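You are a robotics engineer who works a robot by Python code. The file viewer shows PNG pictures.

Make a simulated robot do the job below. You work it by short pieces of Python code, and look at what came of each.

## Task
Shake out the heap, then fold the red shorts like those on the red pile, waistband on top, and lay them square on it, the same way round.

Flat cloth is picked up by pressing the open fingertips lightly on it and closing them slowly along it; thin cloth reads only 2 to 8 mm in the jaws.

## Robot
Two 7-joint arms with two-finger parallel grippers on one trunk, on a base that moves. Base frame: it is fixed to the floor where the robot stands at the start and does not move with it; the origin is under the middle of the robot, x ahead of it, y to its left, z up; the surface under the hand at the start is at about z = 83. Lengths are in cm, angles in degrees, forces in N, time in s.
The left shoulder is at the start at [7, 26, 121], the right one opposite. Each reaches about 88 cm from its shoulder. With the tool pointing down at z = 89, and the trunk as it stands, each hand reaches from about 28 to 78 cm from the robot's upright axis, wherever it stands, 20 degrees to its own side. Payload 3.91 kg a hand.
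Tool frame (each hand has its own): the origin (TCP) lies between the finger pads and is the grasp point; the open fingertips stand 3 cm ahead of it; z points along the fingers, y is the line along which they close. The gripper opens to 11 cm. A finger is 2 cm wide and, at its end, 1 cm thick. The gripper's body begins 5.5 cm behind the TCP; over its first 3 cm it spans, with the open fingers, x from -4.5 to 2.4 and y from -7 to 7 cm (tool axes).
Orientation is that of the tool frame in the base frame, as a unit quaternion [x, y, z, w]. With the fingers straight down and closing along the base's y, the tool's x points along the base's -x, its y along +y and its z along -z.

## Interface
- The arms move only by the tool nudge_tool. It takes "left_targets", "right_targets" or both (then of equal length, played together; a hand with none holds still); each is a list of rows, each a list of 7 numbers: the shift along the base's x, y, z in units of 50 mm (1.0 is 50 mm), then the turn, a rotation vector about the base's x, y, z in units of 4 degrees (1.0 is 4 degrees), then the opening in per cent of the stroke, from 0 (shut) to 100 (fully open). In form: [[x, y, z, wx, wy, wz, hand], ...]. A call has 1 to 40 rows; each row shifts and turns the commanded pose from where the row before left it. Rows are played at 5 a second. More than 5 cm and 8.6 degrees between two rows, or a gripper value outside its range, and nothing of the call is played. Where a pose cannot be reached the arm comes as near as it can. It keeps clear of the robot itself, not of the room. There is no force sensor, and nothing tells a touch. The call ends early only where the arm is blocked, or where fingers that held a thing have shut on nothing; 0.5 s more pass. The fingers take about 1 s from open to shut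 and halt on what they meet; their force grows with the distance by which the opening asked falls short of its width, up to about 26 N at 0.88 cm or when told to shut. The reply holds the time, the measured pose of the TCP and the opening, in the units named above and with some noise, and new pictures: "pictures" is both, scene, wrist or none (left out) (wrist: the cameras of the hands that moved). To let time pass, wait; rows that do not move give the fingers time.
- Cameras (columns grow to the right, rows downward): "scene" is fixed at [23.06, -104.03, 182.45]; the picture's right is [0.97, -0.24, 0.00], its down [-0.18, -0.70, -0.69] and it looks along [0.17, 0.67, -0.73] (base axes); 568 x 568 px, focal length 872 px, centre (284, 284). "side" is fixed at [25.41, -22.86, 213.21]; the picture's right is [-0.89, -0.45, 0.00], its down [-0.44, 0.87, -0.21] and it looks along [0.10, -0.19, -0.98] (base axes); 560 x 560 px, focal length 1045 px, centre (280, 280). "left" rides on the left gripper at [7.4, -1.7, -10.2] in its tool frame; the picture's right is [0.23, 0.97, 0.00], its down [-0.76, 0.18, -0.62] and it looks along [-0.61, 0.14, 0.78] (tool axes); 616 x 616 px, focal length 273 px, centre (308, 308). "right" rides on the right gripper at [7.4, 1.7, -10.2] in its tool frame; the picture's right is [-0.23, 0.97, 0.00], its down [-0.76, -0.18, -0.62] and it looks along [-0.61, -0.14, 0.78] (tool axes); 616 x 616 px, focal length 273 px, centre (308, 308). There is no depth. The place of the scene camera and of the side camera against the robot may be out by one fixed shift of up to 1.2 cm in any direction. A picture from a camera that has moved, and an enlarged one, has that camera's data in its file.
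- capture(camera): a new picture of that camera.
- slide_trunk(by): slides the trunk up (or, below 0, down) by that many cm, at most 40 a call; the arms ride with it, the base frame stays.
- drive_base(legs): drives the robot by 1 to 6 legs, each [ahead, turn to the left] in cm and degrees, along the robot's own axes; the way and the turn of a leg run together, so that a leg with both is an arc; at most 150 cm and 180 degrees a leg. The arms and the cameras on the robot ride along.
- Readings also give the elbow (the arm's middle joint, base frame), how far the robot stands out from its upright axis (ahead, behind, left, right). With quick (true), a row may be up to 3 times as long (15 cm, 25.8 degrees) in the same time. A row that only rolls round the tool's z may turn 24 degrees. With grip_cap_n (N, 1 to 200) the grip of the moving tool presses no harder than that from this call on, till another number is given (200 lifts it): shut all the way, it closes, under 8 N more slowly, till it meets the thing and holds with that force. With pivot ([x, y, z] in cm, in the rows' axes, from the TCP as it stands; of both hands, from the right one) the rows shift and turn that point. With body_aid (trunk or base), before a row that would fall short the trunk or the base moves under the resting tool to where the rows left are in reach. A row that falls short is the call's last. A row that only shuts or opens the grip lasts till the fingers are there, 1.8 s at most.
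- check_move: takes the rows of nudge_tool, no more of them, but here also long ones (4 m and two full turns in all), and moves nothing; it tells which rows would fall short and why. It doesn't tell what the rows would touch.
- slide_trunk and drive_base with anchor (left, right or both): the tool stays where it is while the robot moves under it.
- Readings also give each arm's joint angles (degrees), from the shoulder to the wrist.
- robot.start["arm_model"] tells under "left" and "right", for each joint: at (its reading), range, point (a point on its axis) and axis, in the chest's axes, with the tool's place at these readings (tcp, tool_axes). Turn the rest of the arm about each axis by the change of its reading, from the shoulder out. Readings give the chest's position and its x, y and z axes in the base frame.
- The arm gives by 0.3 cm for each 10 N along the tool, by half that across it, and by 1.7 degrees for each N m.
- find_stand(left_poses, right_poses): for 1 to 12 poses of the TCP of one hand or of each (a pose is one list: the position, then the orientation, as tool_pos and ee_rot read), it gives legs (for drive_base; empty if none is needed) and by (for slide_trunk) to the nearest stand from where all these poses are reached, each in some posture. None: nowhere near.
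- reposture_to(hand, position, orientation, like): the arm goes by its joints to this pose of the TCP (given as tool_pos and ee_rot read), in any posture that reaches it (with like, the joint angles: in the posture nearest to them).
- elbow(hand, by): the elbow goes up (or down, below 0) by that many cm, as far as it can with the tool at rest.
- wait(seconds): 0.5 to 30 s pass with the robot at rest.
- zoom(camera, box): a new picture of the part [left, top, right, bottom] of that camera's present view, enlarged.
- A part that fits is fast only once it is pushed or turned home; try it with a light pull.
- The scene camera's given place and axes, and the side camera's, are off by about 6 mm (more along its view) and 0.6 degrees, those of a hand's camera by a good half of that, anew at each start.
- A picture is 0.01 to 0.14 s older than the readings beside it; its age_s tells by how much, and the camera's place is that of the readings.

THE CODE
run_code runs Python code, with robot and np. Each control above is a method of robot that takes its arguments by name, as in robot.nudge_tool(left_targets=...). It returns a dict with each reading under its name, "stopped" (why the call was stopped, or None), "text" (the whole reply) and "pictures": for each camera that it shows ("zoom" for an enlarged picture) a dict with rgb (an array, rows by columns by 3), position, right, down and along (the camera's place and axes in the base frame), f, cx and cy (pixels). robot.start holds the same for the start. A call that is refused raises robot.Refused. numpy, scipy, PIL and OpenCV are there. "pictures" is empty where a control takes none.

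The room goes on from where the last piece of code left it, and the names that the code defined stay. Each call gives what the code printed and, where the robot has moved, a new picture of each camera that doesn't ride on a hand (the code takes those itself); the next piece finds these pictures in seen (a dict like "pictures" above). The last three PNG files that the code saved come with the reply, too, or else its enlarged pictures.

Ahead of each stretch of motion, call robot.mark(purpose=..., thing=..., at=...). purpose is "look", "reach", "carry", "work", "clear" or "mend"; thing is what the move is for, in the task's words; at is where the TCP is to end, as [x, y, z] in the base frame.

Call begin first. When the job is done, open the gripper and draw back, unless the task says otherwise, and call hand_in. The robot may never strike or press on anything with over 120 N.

Request:
begin()

```text
The code runs in /workdir/runs/start0.
t: 0.0
left_tool_pos: [45.74, -0.78, 117.28]
left_ee_rot: [0.0, 1.0, 0.0, 0.0]
left_width: 11.0
left_joint angles: [147.3, -6.7, -129.7, 98.1, -33.3, 50.2, -159.4]
left_elbow: [28.8, 19.2, 151.3]
right_tool_pos: [34.13, -50.1, 114.47]
right_ee_rot: [0.0, 1.0, 0.0, 0.0]
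right_width: 11.0
right_joint angles: [0.1, 129.4, 3.5, 122.4, -68.8, 34.2, 130.2]
right_elbow: [10.1, -55.1, 145.1]
trunk travel left (down, up): [-72.0, 22.0]
robot x, y, heading: [-0.15, 0.07, 0.0]
stands out: [51.0, 28.0, 32.0, 64.0]
chest position: [0.02, -0.03, 120.95]
chest axes: [[1.0, 0.0, -0.0001], [0.0, 1.0, 0.0003], [0.0001, -0.0003, 1.0]]
at 0 s; pictures: scene, side
```

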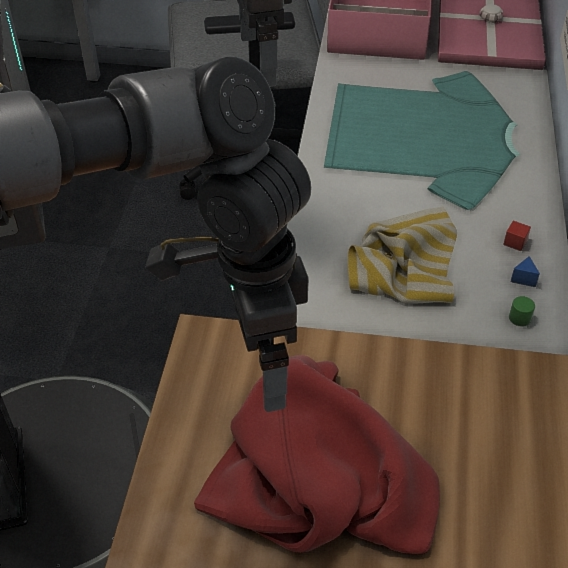

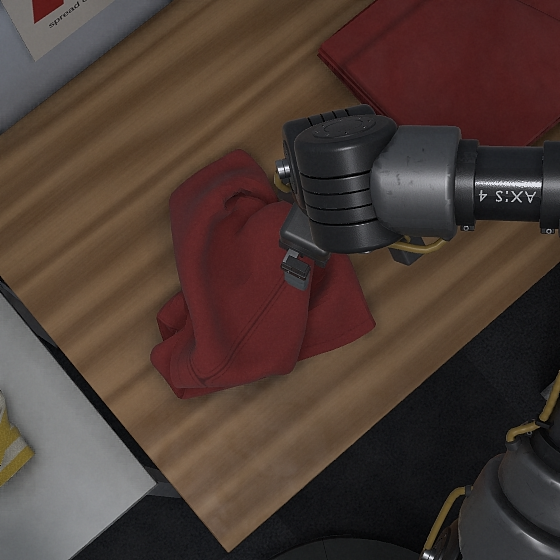

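```python
from PIL import Image
import json
def sv(p,name,scale=1):
    im=Image.fromarray(np.asarray(p['rgb']).astype(np.uint8))
    if scale!=1: im=im.resize((int(im.width*scale),int(im.height*scale)),Image.LANCZOS)
    im.save(name)
print(robot.start.keys())
print(robot.start['arm_model'])
L=robot.capture(camera='left'); R=robot.capture(camera='right')
print(L.keys()); print(L['text'])
pL=L['pictures']['left']; pR=R['pictures']['right']
for p in (pL,pR): print({k:v for k,v in p.items() if k!='rgb'})
sv(pL,'l.png',1.5); sv(pR,'r.png',1.5)
print({k:{kk:vv for kk,vv in v.items() if kk!='rgb'} for k,v in robot.start['pictures'].items()})
```

```text
dict_keys(['stopped', 'text', 't', 'left_tool_pos', 'left_ee_rot', 'left_width', 'left_joint angles', 'left_elbow', 'right_tool_pos', 'right_ee_rot', 'right_width', 'right_joint angles', 'right_elbow', 'trunk travel left (down, up)', 'robot x, y, heading', 'stands out', 'chest position', 'chest axes', 'pictures', 'arm_model'])
{'left': {'at': [147.33, -6.75, -129.72, 98.13, -33.32, 50.16, -159.43], 'range': [[-66.0, 170.0], [-23.0, 147.0], [-147.0, 147.0], [2.0, 144.0], [-84.0, 84.0], [-115.0, 115.0], [-172.0, 172.0]], 'point': [[6.98, 18.81, 0.0], [6.98, 26.05, 0.0], [13.07, 24.72, 9.49], [28.78, 19.25, 30.33], [40.12, 1.39, 20.31], [45.7, -0.7, 15.34], [45.7, -0.71, 9.84]], 'axis': [[0.0, -1.0, 0.0003], [-0.8419, 0.0002, 0.5396], [-0.5359, 0.1172, -0.8361], [0.688, 0.6345, -0.3521], [-0.5997, 0.2241, -0.7682], [0.3505, 0.9366, -0.0005], [-0.0004, 0.0007, 1.0]], 'slides': [False, False, False, False, False, False, False], 'tcp': [45.71, -0.72, -3.66], 'tool_axes': [[-1.0, -0.0008, -0.0004], [-0.0008, 1.0, -0.0007], [0.0004, -0.0007, -1.0]]}, 'right': {'at': [0.06, 129.39, 3.48, 122.36, -68.78, 34.18, 130.17], 'range': [[-66.0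, 170.0], [-23.0, 147.0], [-147.0, 147.0], [2.0, 144.0], [-84.0, 84.0], [-115.0, 115.0], [-172.0, 172.0]], 'point': [[6.98, -18.74, 0.01], [6.98, -25.98, 0.02], [6.98, -34.75, 7.22], [10.05, -55.1, 24.18], [31.28, -46.71, 18.98], [34.09, -50.03, 12.57], [34.09, -50.03, 7.07]], 'axis': [[0.0, -1.0, 0.0003], [-1.0, 0.0, -0.0011], [-0.0007, -0.7727, 0.6348], [-0.0615, 0.6336, 0.7712], [0.5336, -0.6321, 0.5619], [0.764, 0.6452, 0.0002], [0.0003, 0.0, -1.0]], 'slides': [False, False, False, False, False, False, False], 'tcp': [34.1, -50.03, -6.43], 'tool_axes': [[-1.0, -0.0003, -0.0003], [-0.0003, 1.0, 0.0], [0.0003, 0.0, -1.0]]}}
dict_keys(['stopped', 'text', 'taken', 'pictures'])
taken
{'position': array([ 38.35,  -2.48, 127.46]), 'right': array([-2.268e-01,  9.740e-01,  9.000e-04]), 'down': array([0.7608, 0.1766, 0.6245]), 'along': array([ 0.6081,  0.1424, -0.781 ]), 'f': 272.8, 'cx': 308.0, 'cy': 308.0, 'age_s': 0.105}
{'position': array([ 26.69, -48.38, 124.67]), 'right': array([0.228 , 0.9736, 0.0023]), 'down': array([ 0.7607, -0.1796,  0.6239]), 'along': array([ 0.6078, -0.1405, -0.7816]), 'f': 272.8, 'cx': 308.0, 'cy': 308.0, 'age_s': 0.099}
{'scene': {'position': array([  23.06, -104.03,  182.45]), 'right': array([ 0.9697, -0.2444,  0.    ]), 'down': array([-0.1773, -0.7034, -0.6883]), 'along': array([ 0.1683,  0.6674, -0.7254]), 'f': 872.1, 'cx': 284.0, 'cy': 284.0, 'age_s': 0.099}, 'right': {'position': array([ 26.69, -48.38, 124.67]), 'right': array([0.228 , 0.9736, 0.0023]), 'down': array([ 0.7607, -0.1796,  0.6239]), 'along': array([ 0.6078, -0.1405, -0.7816]), 'f': 272.8, 'cx': 308.0, 'cy': 308.0, 'age_s': 0.099}, 'left': {'position': array([ 38.35,  -2.48, 127.46]), 'right': array([-2.268e-01,  9.740e-01,  9.000e-04]), 'down': array([0.7608, 0.1766, 0.6245]),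 'along': array([ 0.6081,  0.1424, -0.781 ]), 'f': 272.8, 'cx': 308.0, 'cy': 308.0, 'age_s': 0.105}, 'side': {'position': array([ 25.41, -22.86, 213.21]), 'right': array([-0.8919, -0.4523,  0.    ]), 'down': array([-0.4421,  0.8718, -0.2111]), 'along': array([ 0.0955, -0.1882, -0.9775]), 'f': 1045.0, 'cx': 280.0, 'cy': 280.0, 'age_s': 0.087}}
at 0 s; pictures: l.png, r.png
```

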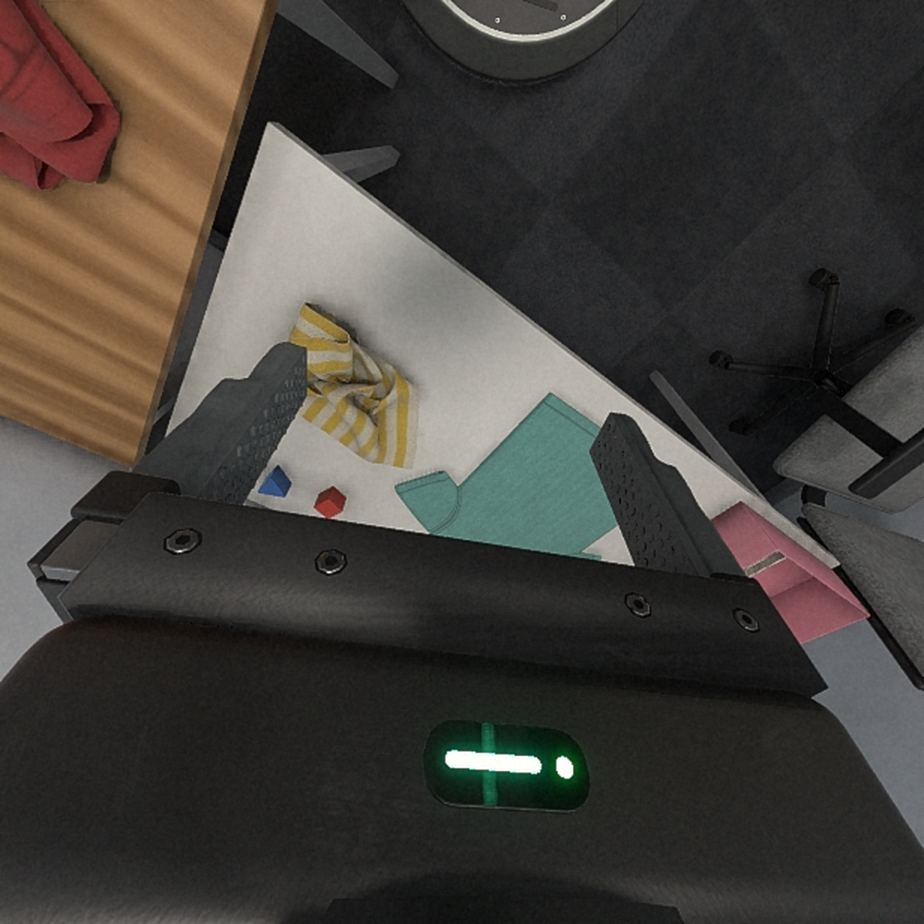

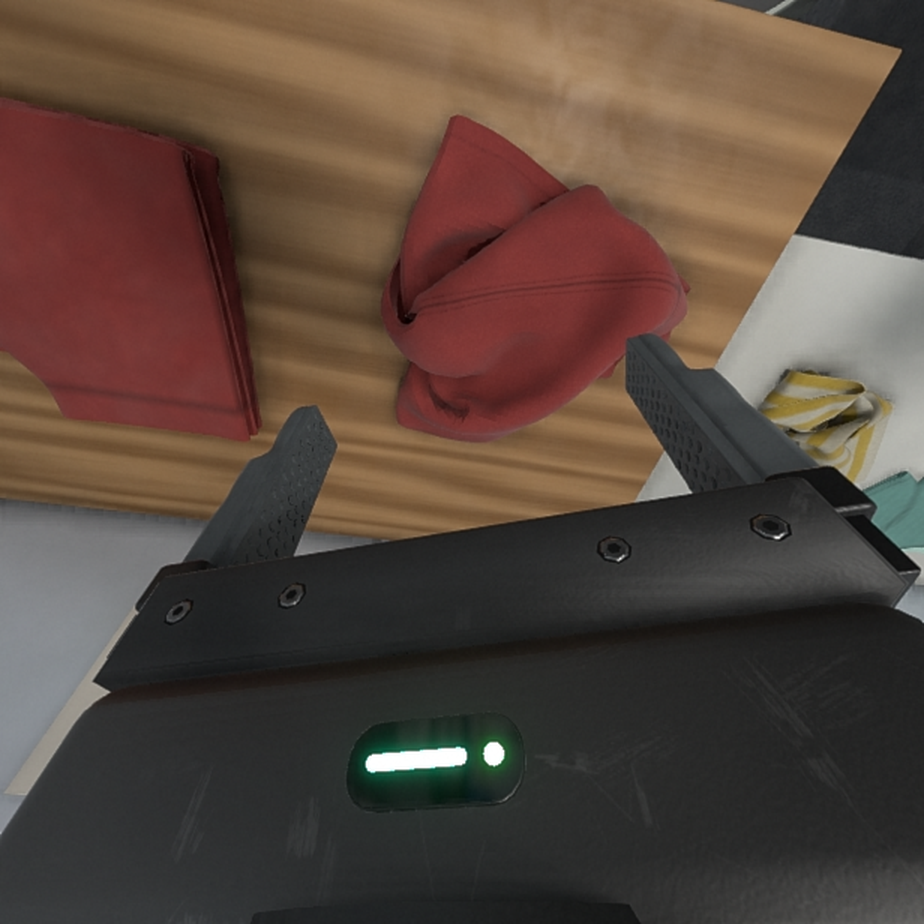

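```python
import cv2
def ray(p,u,v):
    d=np.array(p['along'])+np.array(p['right'])*(u-p['cx'])/p['f']+np.array(p['down'])*(v-p['cy'])/p['f']
    return np.array(p['position'],float),d/np.linalg.norm(d)
def onz(p,u,v,z):
    o,d=ray(p,u,v); return o+d*(z-o[2])/d[2]
def proj(p,X):
    X=np.asarray(X,float)-np.array(p['position']); w=X@np.array(p['along'])
    return np.stack([p['cx']+p['f']*(X@np.array(p['right']))/w,p['cy']+p['f']*(X@np.array(p['down']))/w],-1)
def tri(*obs):
    A=np.zeros((3,3));b=np.zeros(3);rs=[]
    for p,u,v in obs:
        o,d=ray(p,u,v);M=np.eye(3)-np.outer(d,d);A+=M;b+=M@o;rs.append((o,M))
    X=np.linalg.solve(A,b); return X,[round(float(np.linalg.norm(M@(X-o))),2) for o,M in rs]
np.set_printoptions(precision=2,suppress=True)
S0=robot.start['pictures']['scene']; D0=robot.start['pictures']['side']
print('corner',tri((S0,180,315),(D0,228,552),(pR,900/1.5,49/1.5)))
print('heap corner',tri((S0,195,505),(D0,375,324),(pR,455/1.5,115/1.5)))
print('pile corner',tri((D0,318,54),(pR,251/1.5,438/1.5)))
for uv in [(228,552),(560,270),(0,275),(0,133),(170,0)]: print(uv,onz(D0,*uv,83))
def ortho(p,z,x0,x1,y0,y1,s=8):
    # picture: up=+x, left=+y
    xs=x1-np.arange(int((x1-x0)*s))/s; ys=y1-np.arange(int((y1-y0)*s))/s
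    X=np.stack([np.repeat(xs[:,None],len(ys),1),np.repeat(ys[None],len(xs),0),np.full((len(xs),len(ys)),z)],-1)
    uv=proj(p,X).astype(np.float32)
    im=cv2.remap(np.asarray(p['rgb']).astype(np.uint8),uv[...,0],uv[...,1],cv2.INTER_CUBIC)
    w=(X-np.array(p['position']))@np.array(p['along']); im[w<=0]=0
    im=np.ascontiguousarray(im)
    for x in range(int(np.ceil(x0/10))*10,int(x1)+1,10):
        r=int((x1-x)*s); cv2.putText(im,str(x),(2,r),0,0.45,(255,255,0),1)
        for y in range(int(np.ceil(y0/10))*10,int(y1)+1,10):
            c=int((y1-y)*s); cv2.drawMarker(im,(c,r),(0,255,255),cv2.MARKER_CROSS,7,1)
    for y in range(int(np.ceil(y0/10))*10,int(y1)+1,10):
        cv2.putText(im,str(y),(int((y1-y)*s),12),0,0.45,(255,255,0),1)
    return im
Image.fromarray(ortho(pR,83,-10,100,-130,0,7)).save('a.png')
Image.fromarray(ortho(D0,83,-10,100,-130,0,7)).save('b.png')
z=robot.zoom(camera='side',box=[300,0,560,200]); sv(z['pictures']['zoom'],'c.png',1.5)
```

```text
corner (array([ 29.  , -15.2 ,  82.47]), [0.57, 0.46, 0.63])
heap corner (array([ 25.34, -48.22,  84.61]), [0.39, 0.53, 0.32])
pile corner (array([ 46.32, -75.59,  88.97]), [0.38, 0.38])
(228, 552) [ 28.54 -15.14  83.  ]
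(560, 270) [  6.82 -65.27  83.  ]
(0, 275) [ 70.29 -32.35  83.  ]
(0, 133) [ 79.9  -48.91  83.  ]
(170, 0) [ 68.94 -75.77  83.  ]
at 0 s; pictures: a.png, b.png, c.png
```

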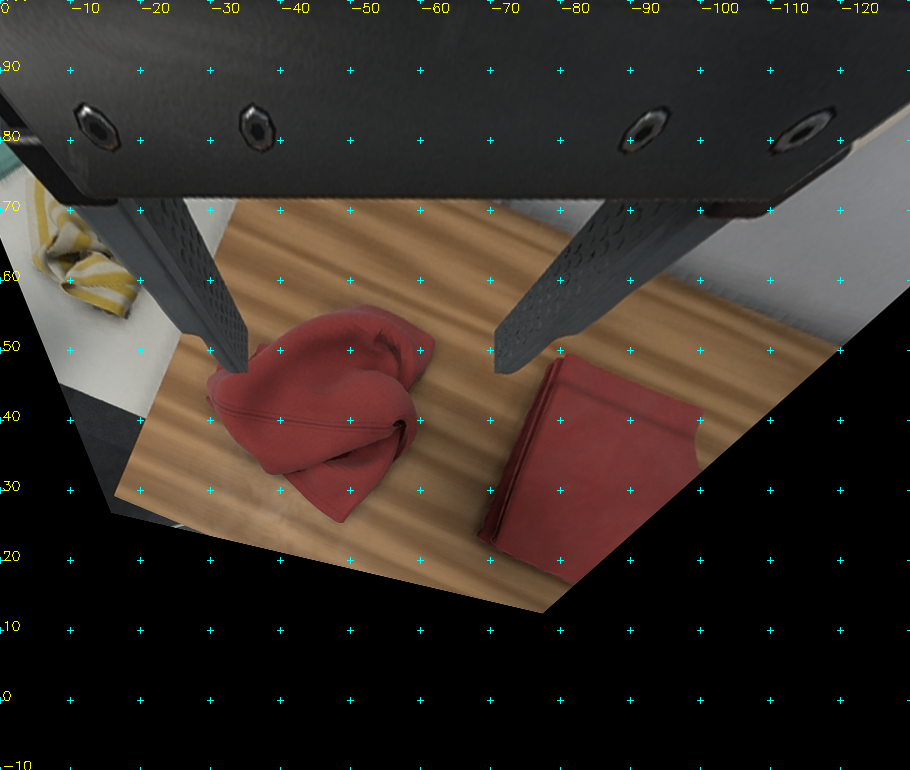

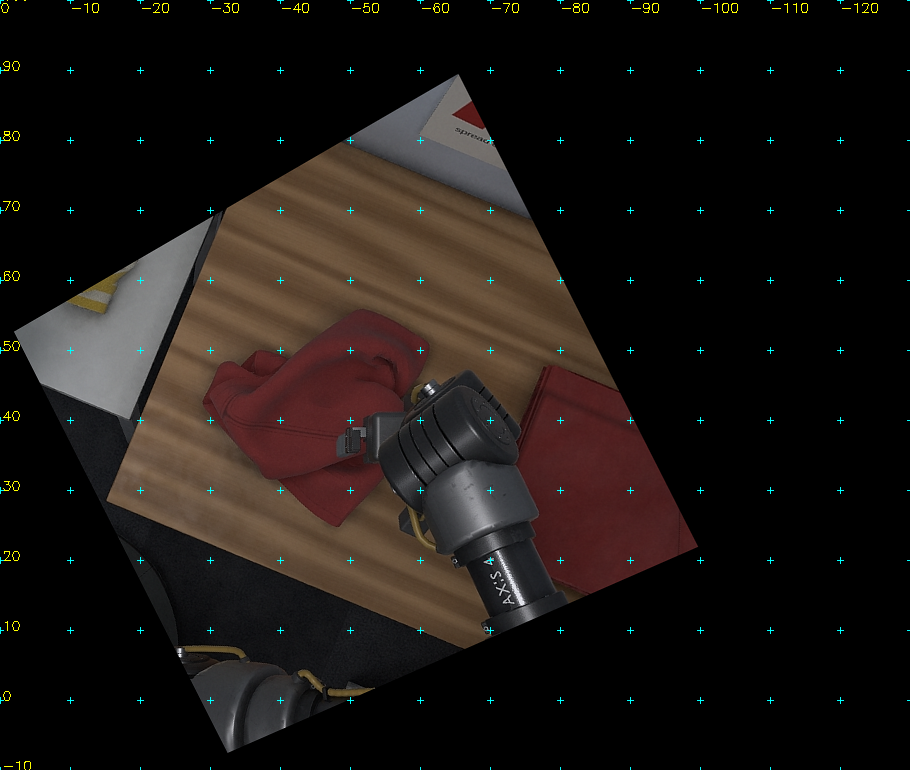

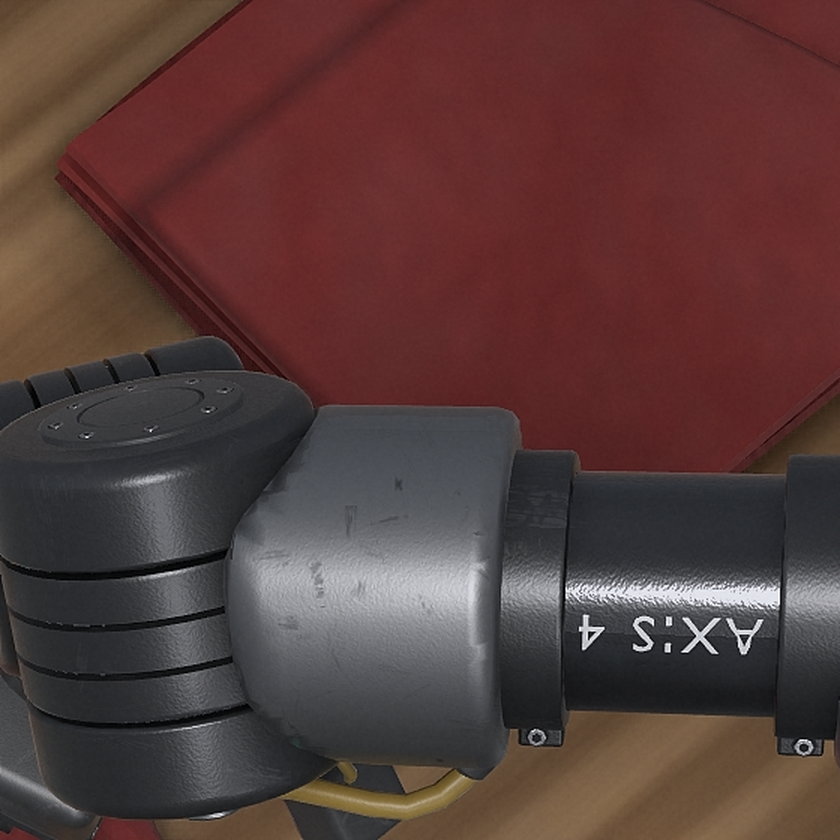

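```python
z=robot.zoom(camera='right',box=[0,50,260,310]); sv(z['pictures']['zoom'],'a.png',1.5); zp=z['pictures']['zoom']
z=robot.zoom(camera='right',box=[235,60,485,310]); sv(z['pictures']['zoom'],'b.png',1.5); zh=z['pictures']['zoom']
z=robot.zoom(camera='scene',box=[180,300,448,568]); sv(z['pictures']['zoom'],'c.png',1.6); zs=z['pictures']['zoom']
```

```text
at 0 s; pictures: a.png, b.png, c.png
```

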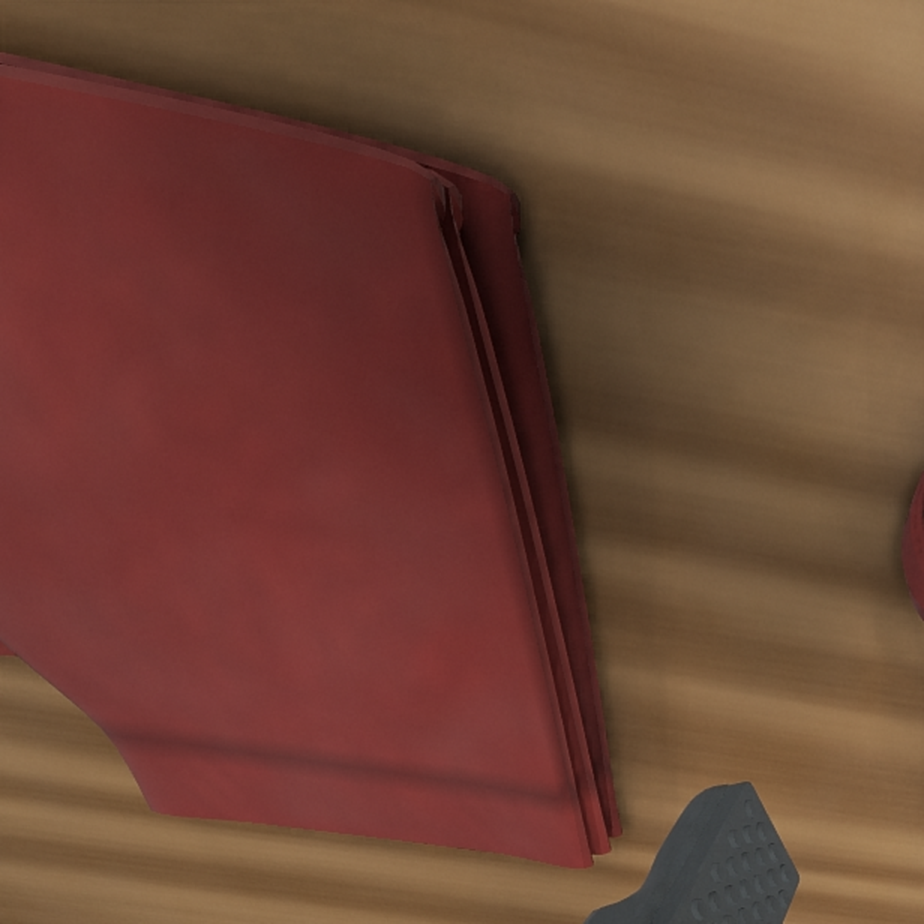

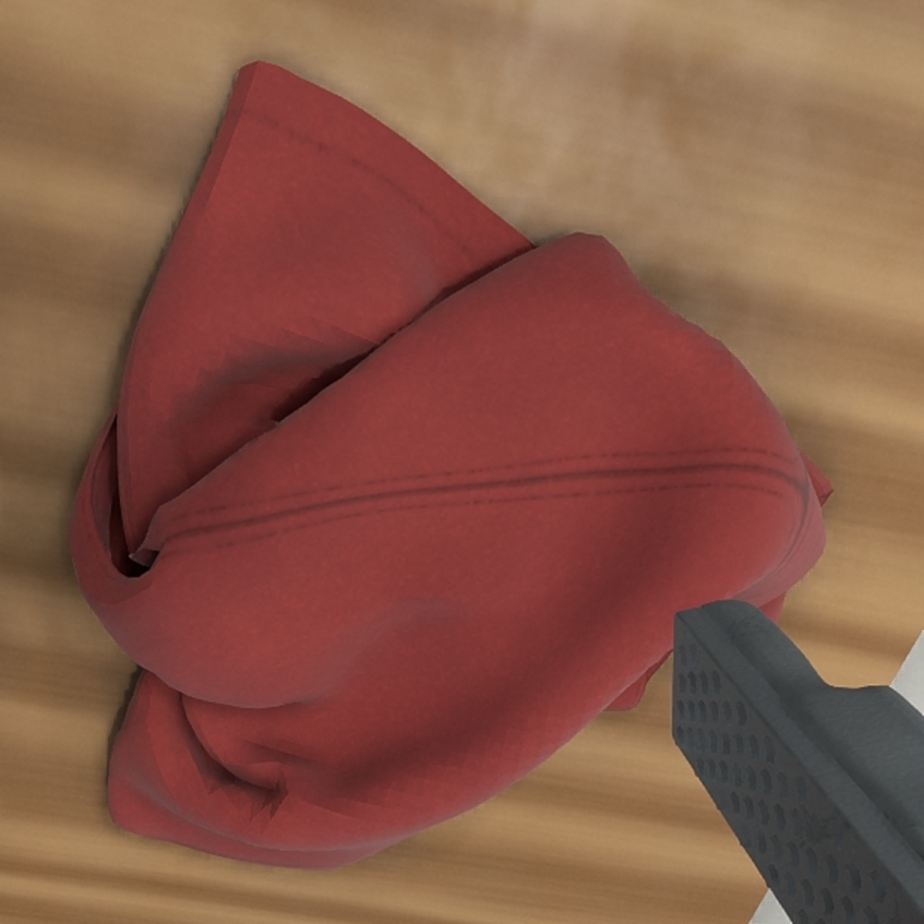

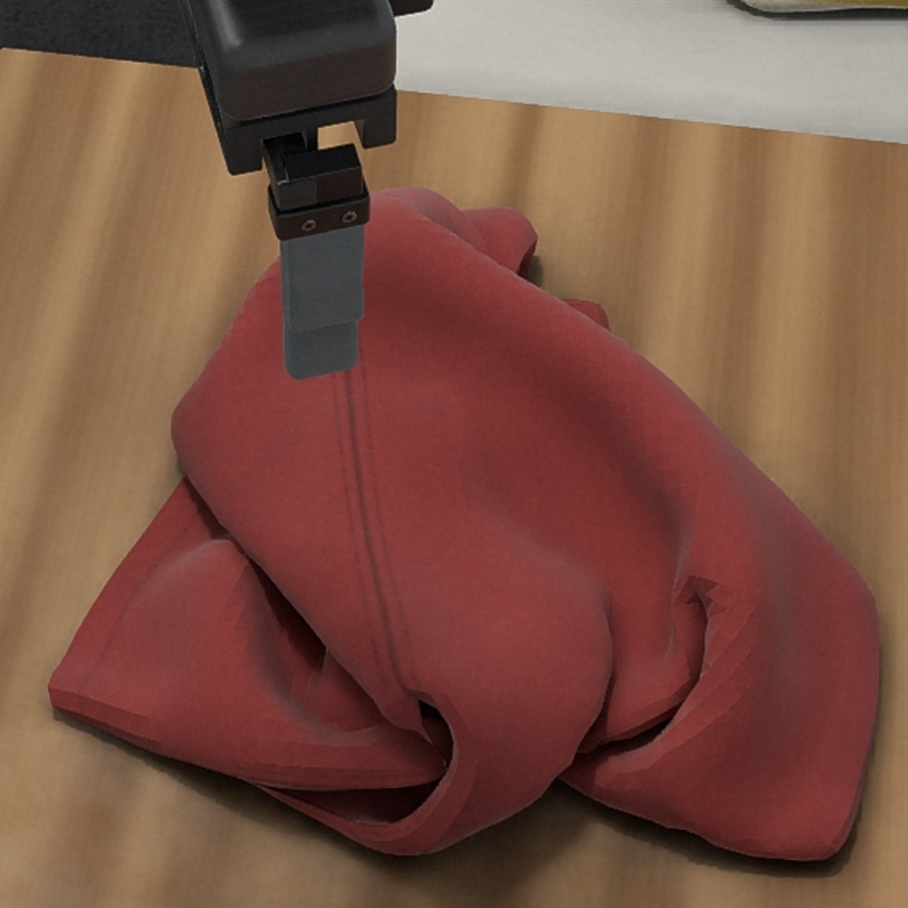

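```python
z=robot.zoom(camera='side',box=[130,140,400,410]); sv(z['pictures']['zoom'],'a.png',1.7); zd=z['pictures']['zoom']
z=robot.zoom(camera='side',box=[135,290,255,410]); sv(z['pictures']['zoom'],'b.png',1.5); zd2=z['pictures']['zoom']
z=robot.zoom(camera='left',box=[0,0,140,140]); sv(z['pictures']['zoom'],'c.png',1.5); zl=z['pictures']['zoom']
print(zd['rgb'].shape,zl['rgb'].shape)
```

```text
(560, 560, 3) (616, 616, 3)
at 0 s; pictures: a.png, b.png, c.png
```

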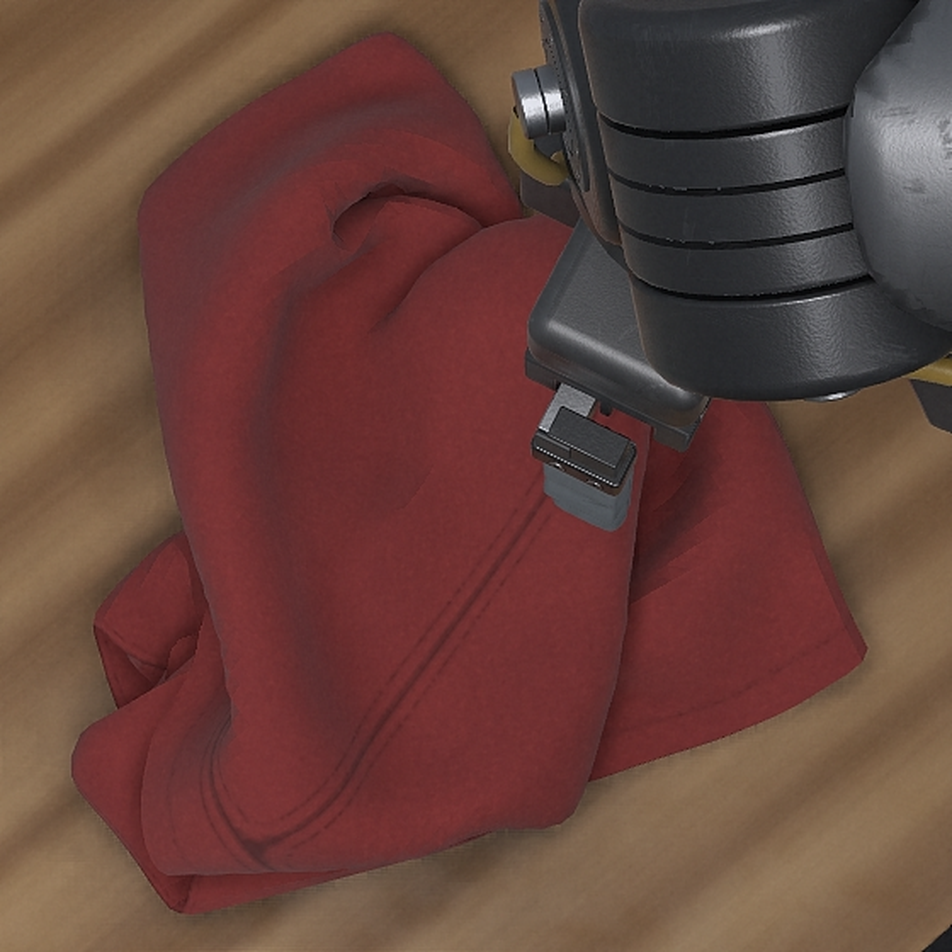

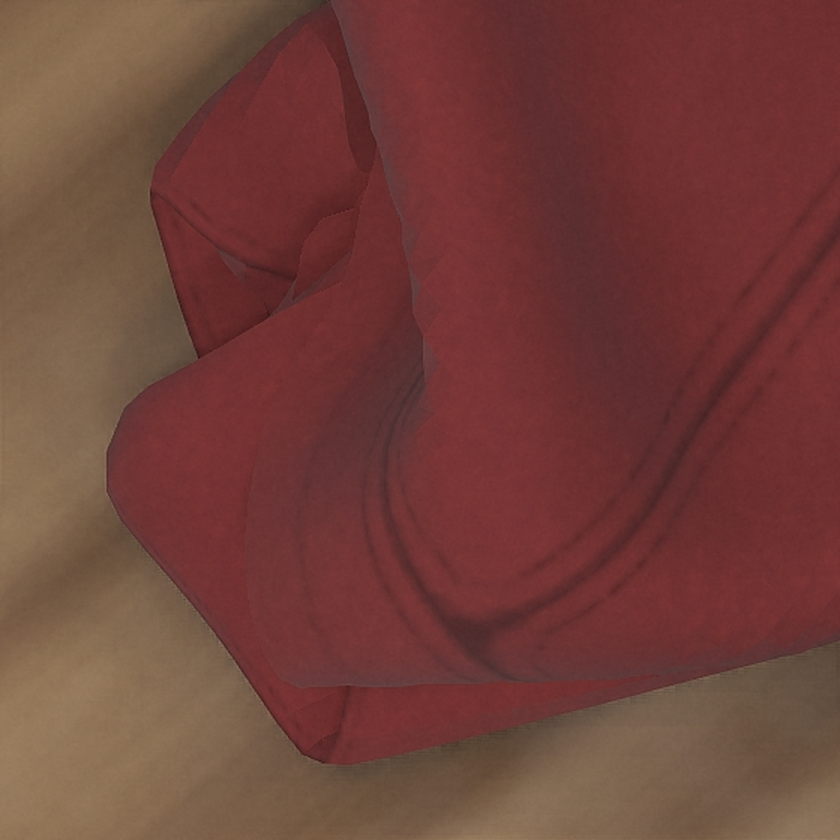

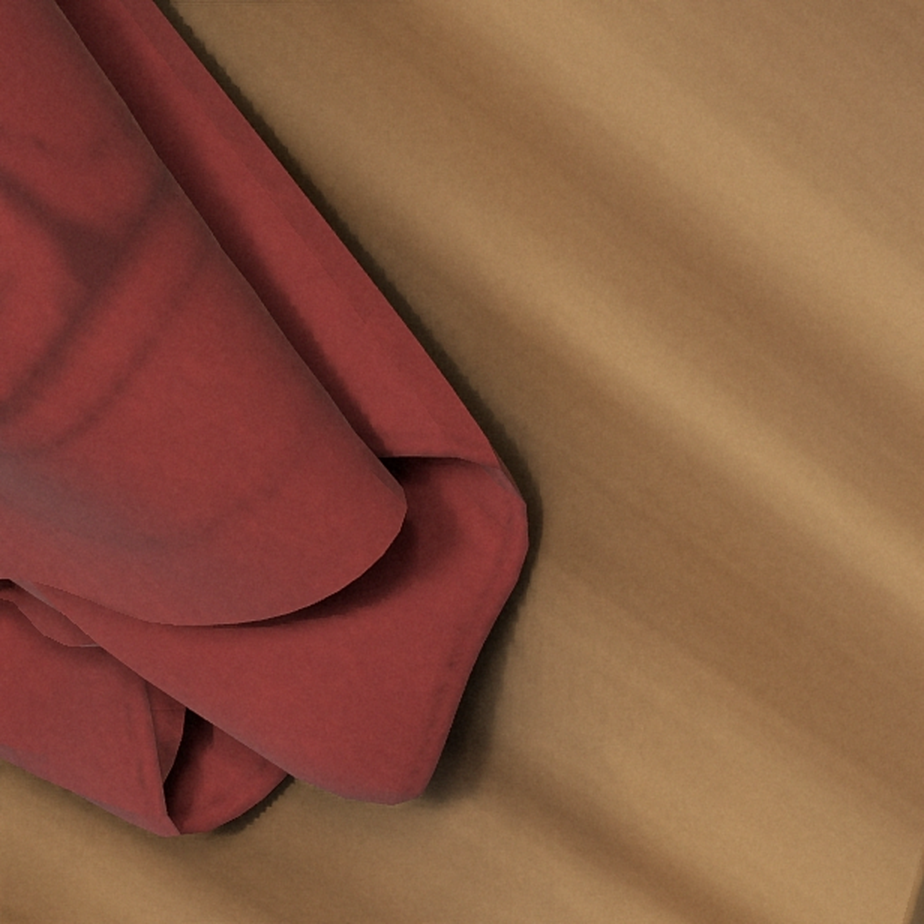

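```python
for z in (0,10,20,25,30,35,40):
    pts=[onz(S0,72,378,z),onz(S0,150,412,z),onz(S0,3,394,z),onz(S0,105,552,z),onz(pL,530/1.5,40/1.5,z),onz(pL,612/1.5,1,z),onz(pL,442/1.5,1,z),onz(pL,530/1.5,80/1.5,z)]
    print(z,[round(float(np.hypot(p[0],p[1])),1) for p in pts])
z=robot.zoom(camera='scene',box=[0,0,284,284]); sv(z['pictures']['zoom'],'a.png',1.3)
z=robot.zoom(camera='scene',box=[0,284,284,568]); a=np.asarray(z['pictures']['zoom']['rgb'])/255.; Image.fromarray((a**0.55*255).astype(np.uint8)).save('b.png')
z=robot.zoom(camera='side',box=[0,280,560,560]); a=np.asarray(z['pictures']['zoom']['rgb'])/255.; Image.fromarray((a**0.55*255).astype(np.uint8)).resize((1120,560)).save('c.png')
O=np.array([28.7,-15.2]); ang=np.radians(-23.4); U=np.array([np.cos(ang),np.sin(ang)]); V=np.array([-U[1],U[0]])
def W(u,v,z): return np.array([*(O+U*u+V*v),z])
def T(X): X=np.asarray(X); return np.array([(X[:2]-O)@U,(X[:2]-O)@V,X[2]])
from scipy.spatial.transform import Rotation as Rot
qd=(Rot.from_euler('z',-23.4,degrees=True)*Rot.from_quat([0,1,0,0])).as_quat()
print(robot.find_stand(left_poses=[list(W(50,-5,87))+list(qd),list(W(5,-5,87))+list(qd),list(W(45,-45,87))+list(qd)],right_poses=[list(W(50,-45,87))+list(qd),list(W(5,-45,87))+list(qd),list(W(43,-75,90))+list(qd)])['text'])
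```

```text
0 [44.6, 36.0, 45.9, 9.1, 21.0, 25.4, 21.3, 27.4]
10 [36.6, 30.5, 37.6, 13.9, 22.0, 24.5, 22.3, 28.0]
20 [28.8, 26.0, 29.3, 19.0, 23.2, 24.1, 23.4, 28.6]
25 [24.9, 24.2, 25.2, 21.6, 23.8, 24.0, 24.0, 29.0]
30 [21.1, 22.9, 21.0, 24.3, 24.4, 24.0, 24.6, 29.3]
35 [17.5, 22.1, 16.9, 26.9, 25.1, 24.0, 25.2, 29.7]
40 [14.2, 21.9, 12.8, 29.6, 25.7, 24.2, 25.9, 30.1]
legs: None
by: None
at 0 s; pictures: scene, side, a.png, b.png, c.png
```

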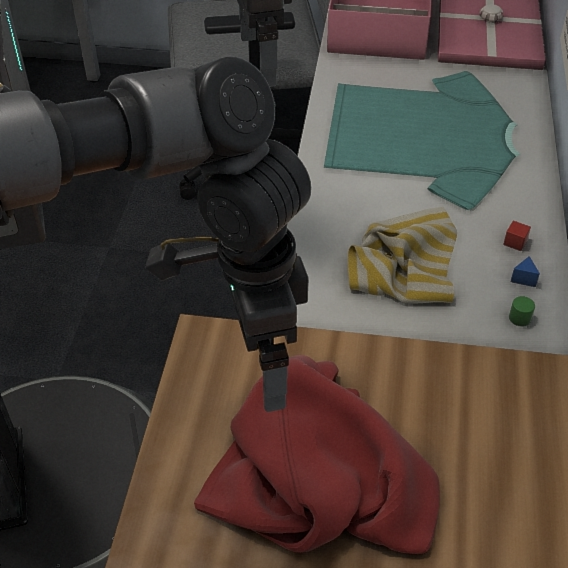

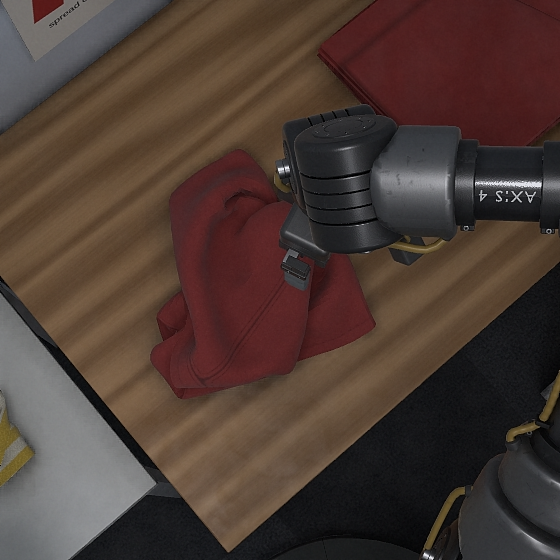

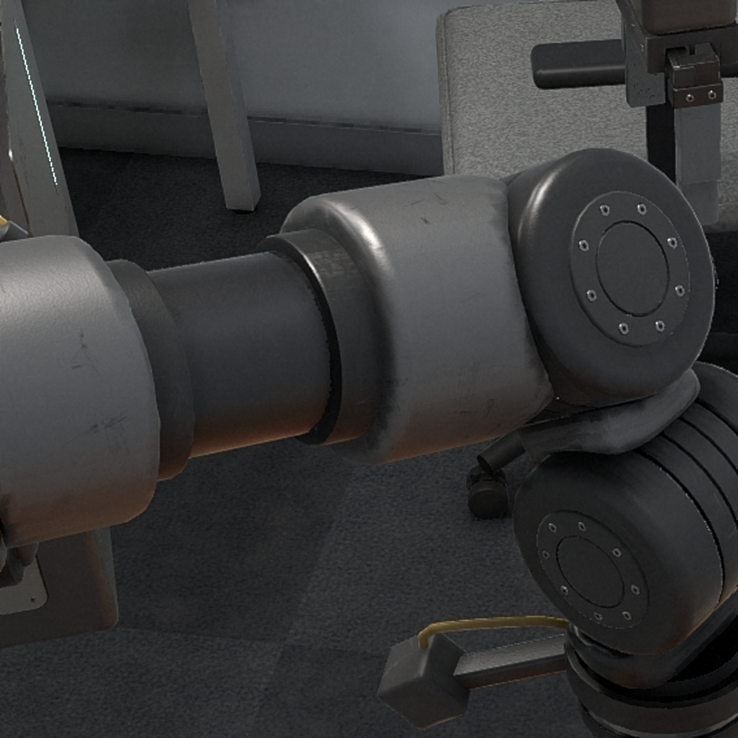

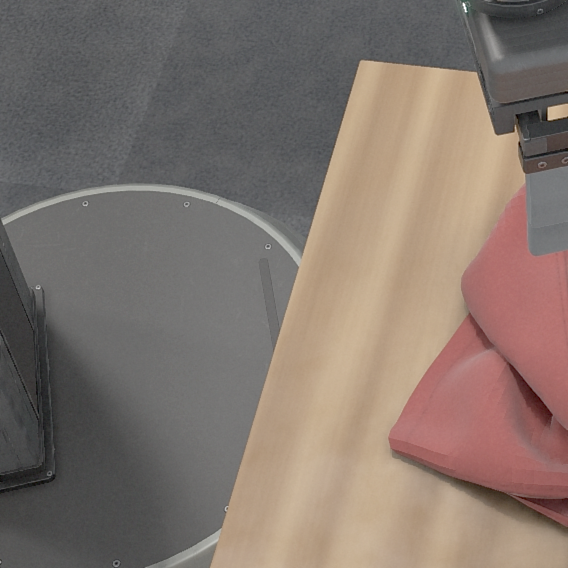

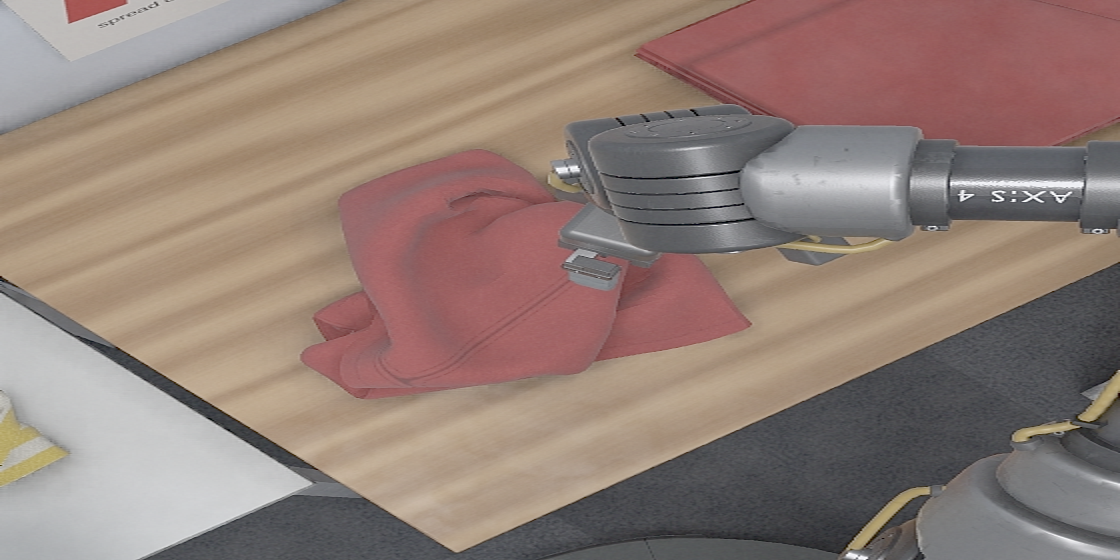

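```python
robot.mark(purpose='reach',thing='the heap (stand in front of it)',at=[42,-33,110])
r=robot.drive_base(legs=[[0,-28]])
print(r['text'])
pR1=robot.capture(camera='right')['pictures']['right']; pL1=robot.capture(camera='left')['pictures']['left']
sv(pR1,'r.png',1.5); sv(pL1,'l.png',1.5)
```

```text
t: 2.2
left_tool_pos: [39.88, -22.28, 117.31]
left_ee_rot: [0.243, 0.97, 0.0, 0.0]
left_width: 11.0
left_joint angles: [147.4, -6.8, -129.7, 98.1, -33.3, 50.2, -159.4]
left_elbow: [34.4, 3.4, 151.3]
right_tool_pos: [6.46, -60.34, 114.44]
right_ee_rot: [0.243, 0.97, 0.001, 0.0]
right_width: 11.0
right_joint angles: [0.0, 129.4, 3.5, 122.3, -68.8, 34.2, 130.1]
right_elbow: [-17.1, -53.4, 145.1]
trunk travel left (down, up): [-72.0, 22.0]
robot x, y, heading: [-0.15, 0.22, -28.1]
stands out: [51.0, 28.0, 32.0, 64.0]
chest position: [-0.06, -0.08, 120.95]
chest axes: [[0.8821, -0.471, 0.0002], [0.471, 0.8821, 0.0008], [-0.0005, -0.0006, 1.0]]
at 2 s; pictures: scene, side, r.png, l.png
```

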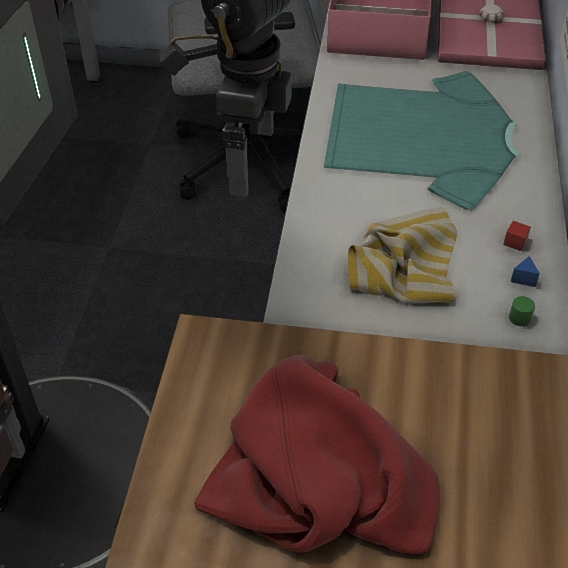

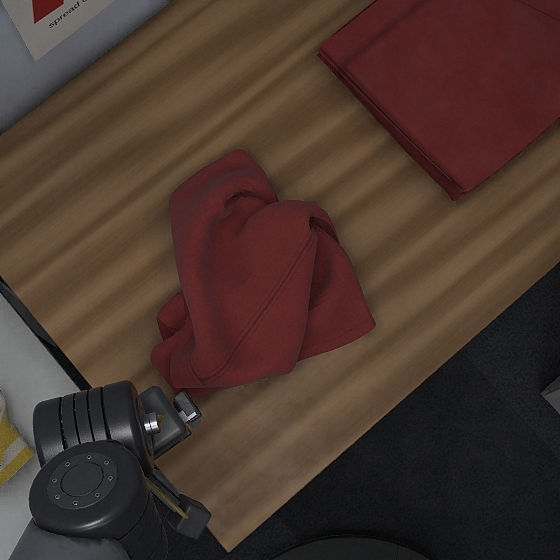

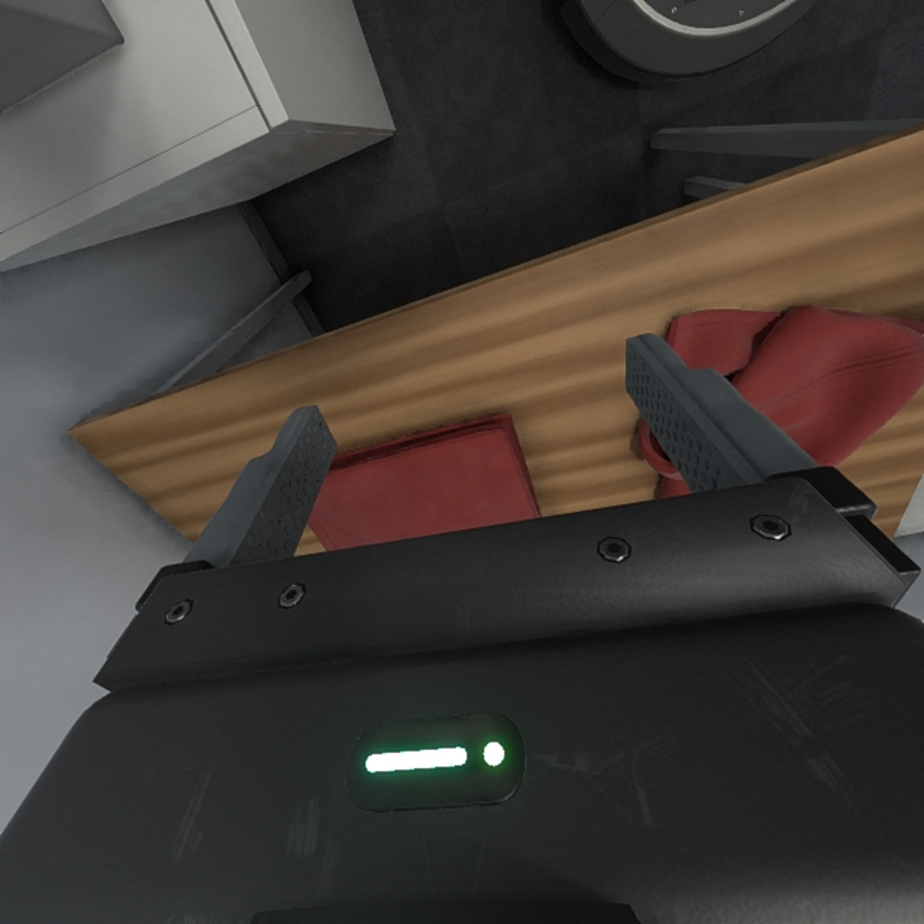

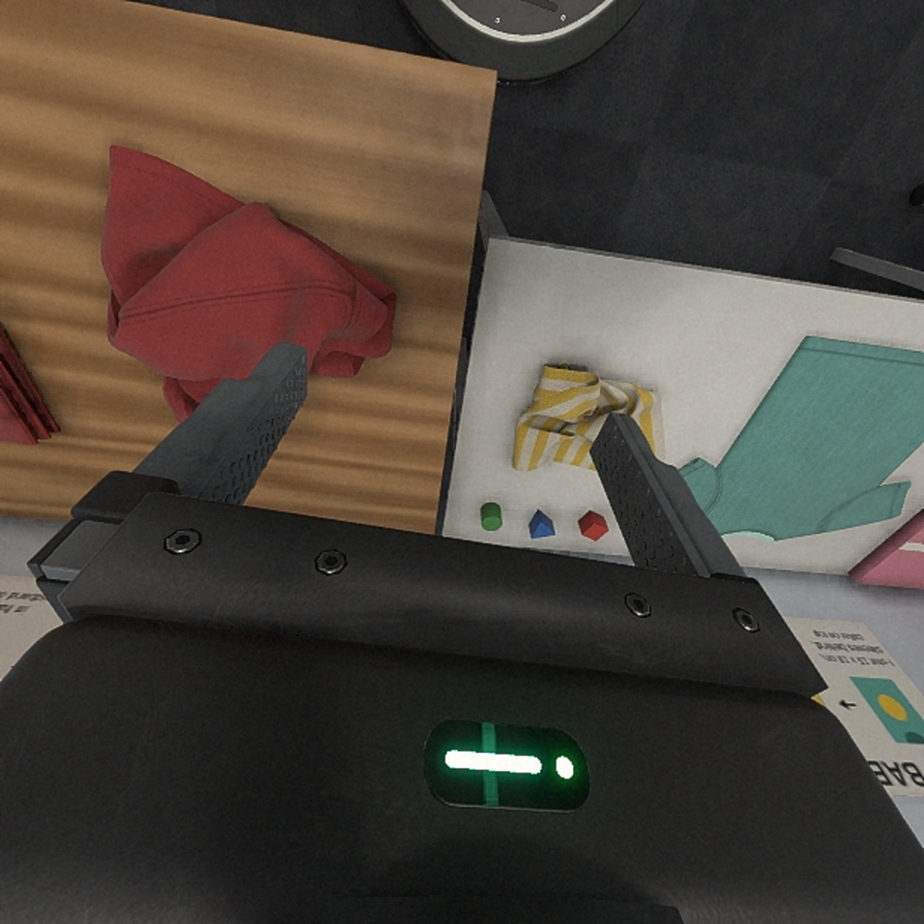

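```python
for z in (0,): print('cab foot',T(onz(pR1,395/1.5,131/1.5,z)),T(onz(pR1,350/1.5,0,z)),T(onz(pR1,250/1.5,203/1.5,z)),'leg',T(onz(pR1,305/1.5,275/1.5,0)),T(onz(pR1,652/1.5,140/1.5,0)))
for z in (60,70,75,80,90,100,110): print(z,'cab top',T(onz(pR1,288/1.5,120/1.5,z)),T(onz(pR1,235/1.5,0,z)),'box',T(onz(pR1,122/1.5,42/1.5,z)))
print('table corner',T(onz(pR1,68/1.5,432/1.5,83)))
z=robot.zoom(camera='side',box=[0,0,140,140]); sv(z['pictures']['zoom'],'a.png',1.2)
z=robot.zoom(camera='side',box=[300,0,560,260]); sv(z['pictures']['zoom'],'b.png',1.7); zp2=z['pictures']['zoom']
z=robot.zoom(camera='right',box=[190,230,380,420]); sv(z['pictures']['zoom'],'c.png',1.5); zp3=z['pictures']['zoom']
```

```text
cab foot [-15.4  -62.44   0.  ] [-37.44 -62.77   0.  ] [ -13.6  -103.96    0.  ] leg [  6.1  -99.77   0.  ] [ 5.05 -4.53  0.  ]
60 cab top [-17.62 -67.38  60.  ] [-27.86 -67.27  60.  ] box [-29.05 -81.18  60.  ]
70 cab top [-16.4  -64.38  70.  ] [-25.06 -64.28  70.  ] box [-26.06 -76.04  70.  ]
75 cab top [-15.79 -62.88  75.  ] [-23.66 -62.79  75.  ] box [-24.57 -73.47  75.  ]
80 cab top [-15.18 -61.38  80.  ] [-22.26 -61.29  80.  ] box [-23.08 -70.9   80.  ]
90 cab top [-13.97 -58.37  90.  ] [-19.46 -58.31  90.  ] box [-20.09 -65.76  90.  ]
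100 cab top [-12.75 -55.37 100.  ] [-16.65 -55.32 100.  ] box [-17.11 -60.63 100.  ]
110 cab top [-11.53 -52.37 110.  ] [-13.85 -52.34 110.  ] box [-14.12 -55.49 110.  ]
table corner [   2.44 -102.51   83.  ]
at 2 s; pictures: a.png, b.png, c.png
```

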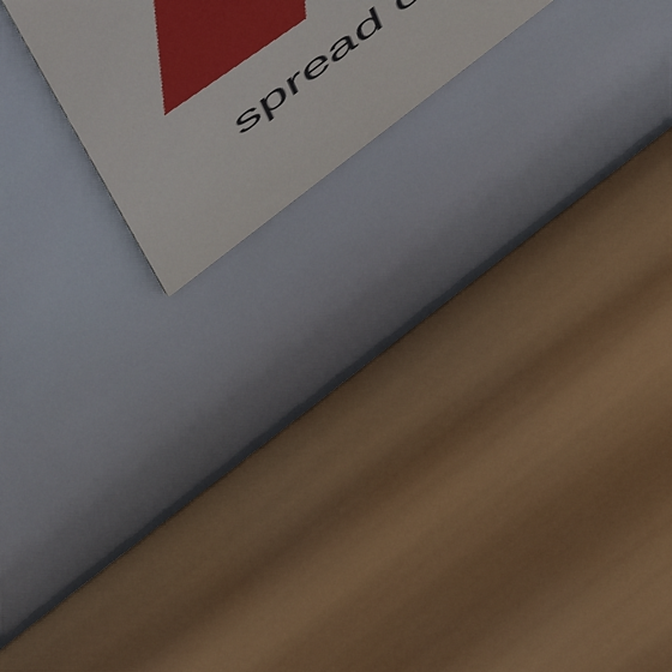

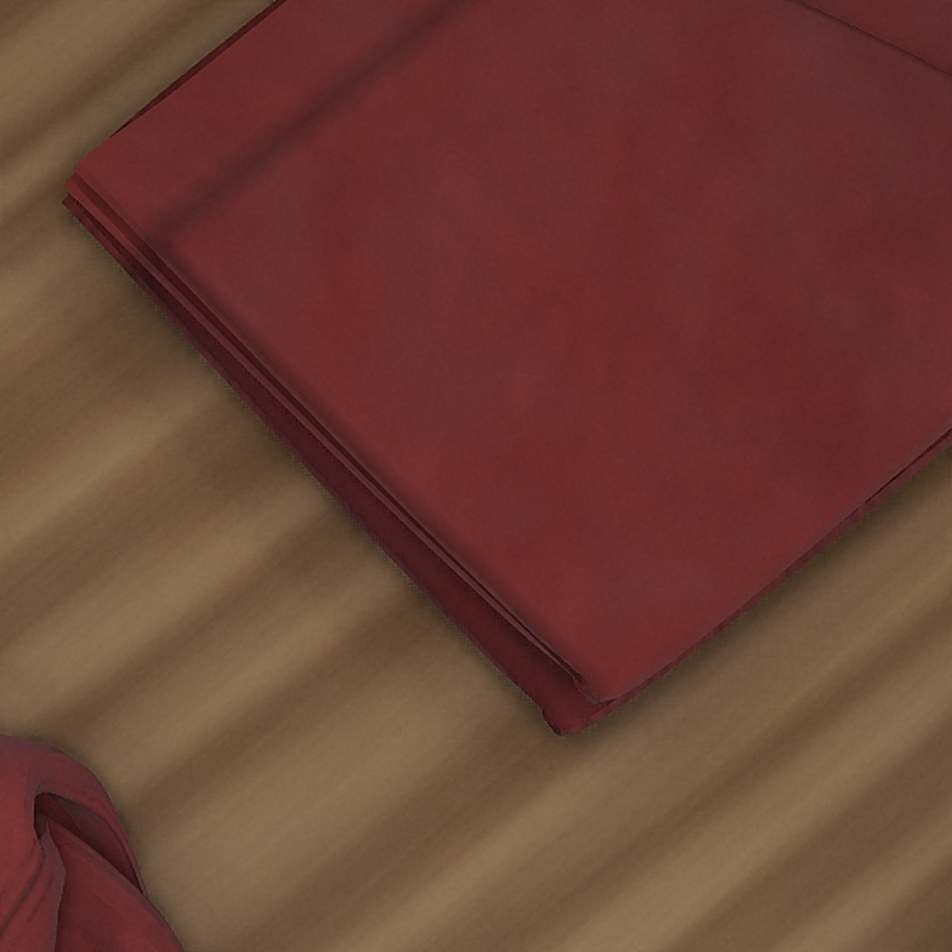

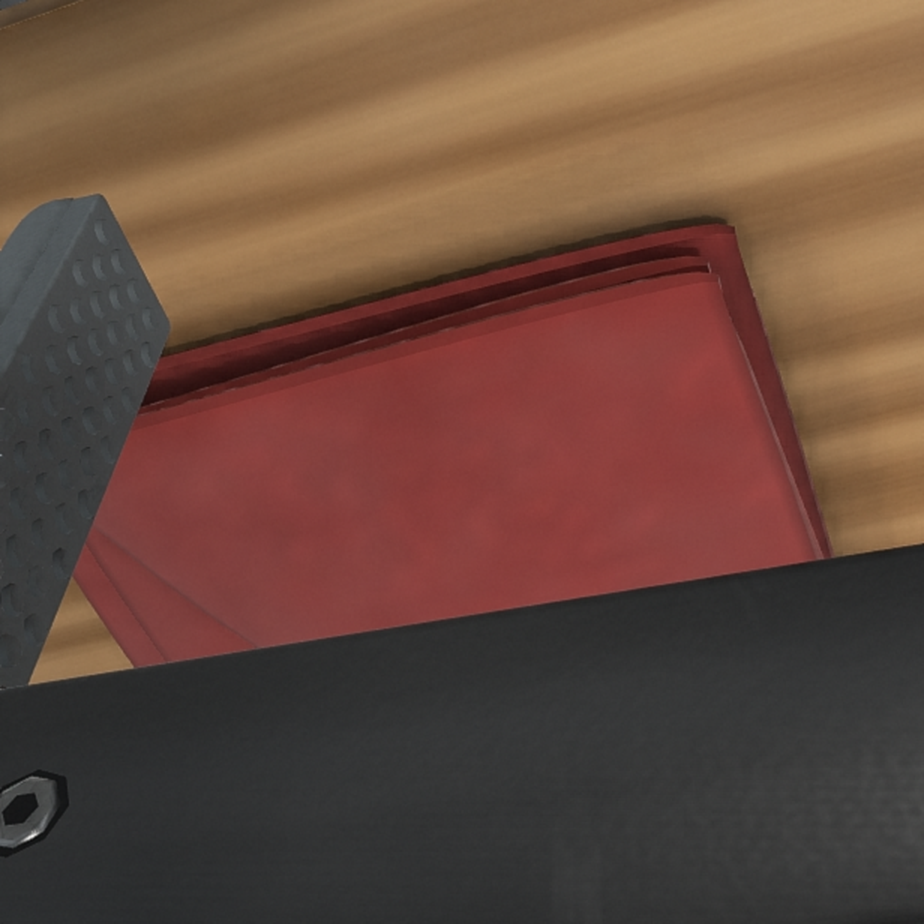

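```python
z=robot.zoom(camera='left',box=[0,350,110,460]); a=np.asarray(z['pictures']['zoom']['rgb']); Image.fromarray(a[::-1,::-1]).save('a.png')
z=robot.zoom(camera='left',box=[60,80,280,300]); sv(z['pictures']['zoom'],'b.png',1.5); zl2=z['pictures']['zoom']
z=robot.zoom(camera='left',box=[0,200,110,310]); sv(z['pictures']['zoom'],'c.png',1.3); zl3=z['pictures']['zoom']
```

```text
at 2 s; pictures: a.png, b.png, c.png
```

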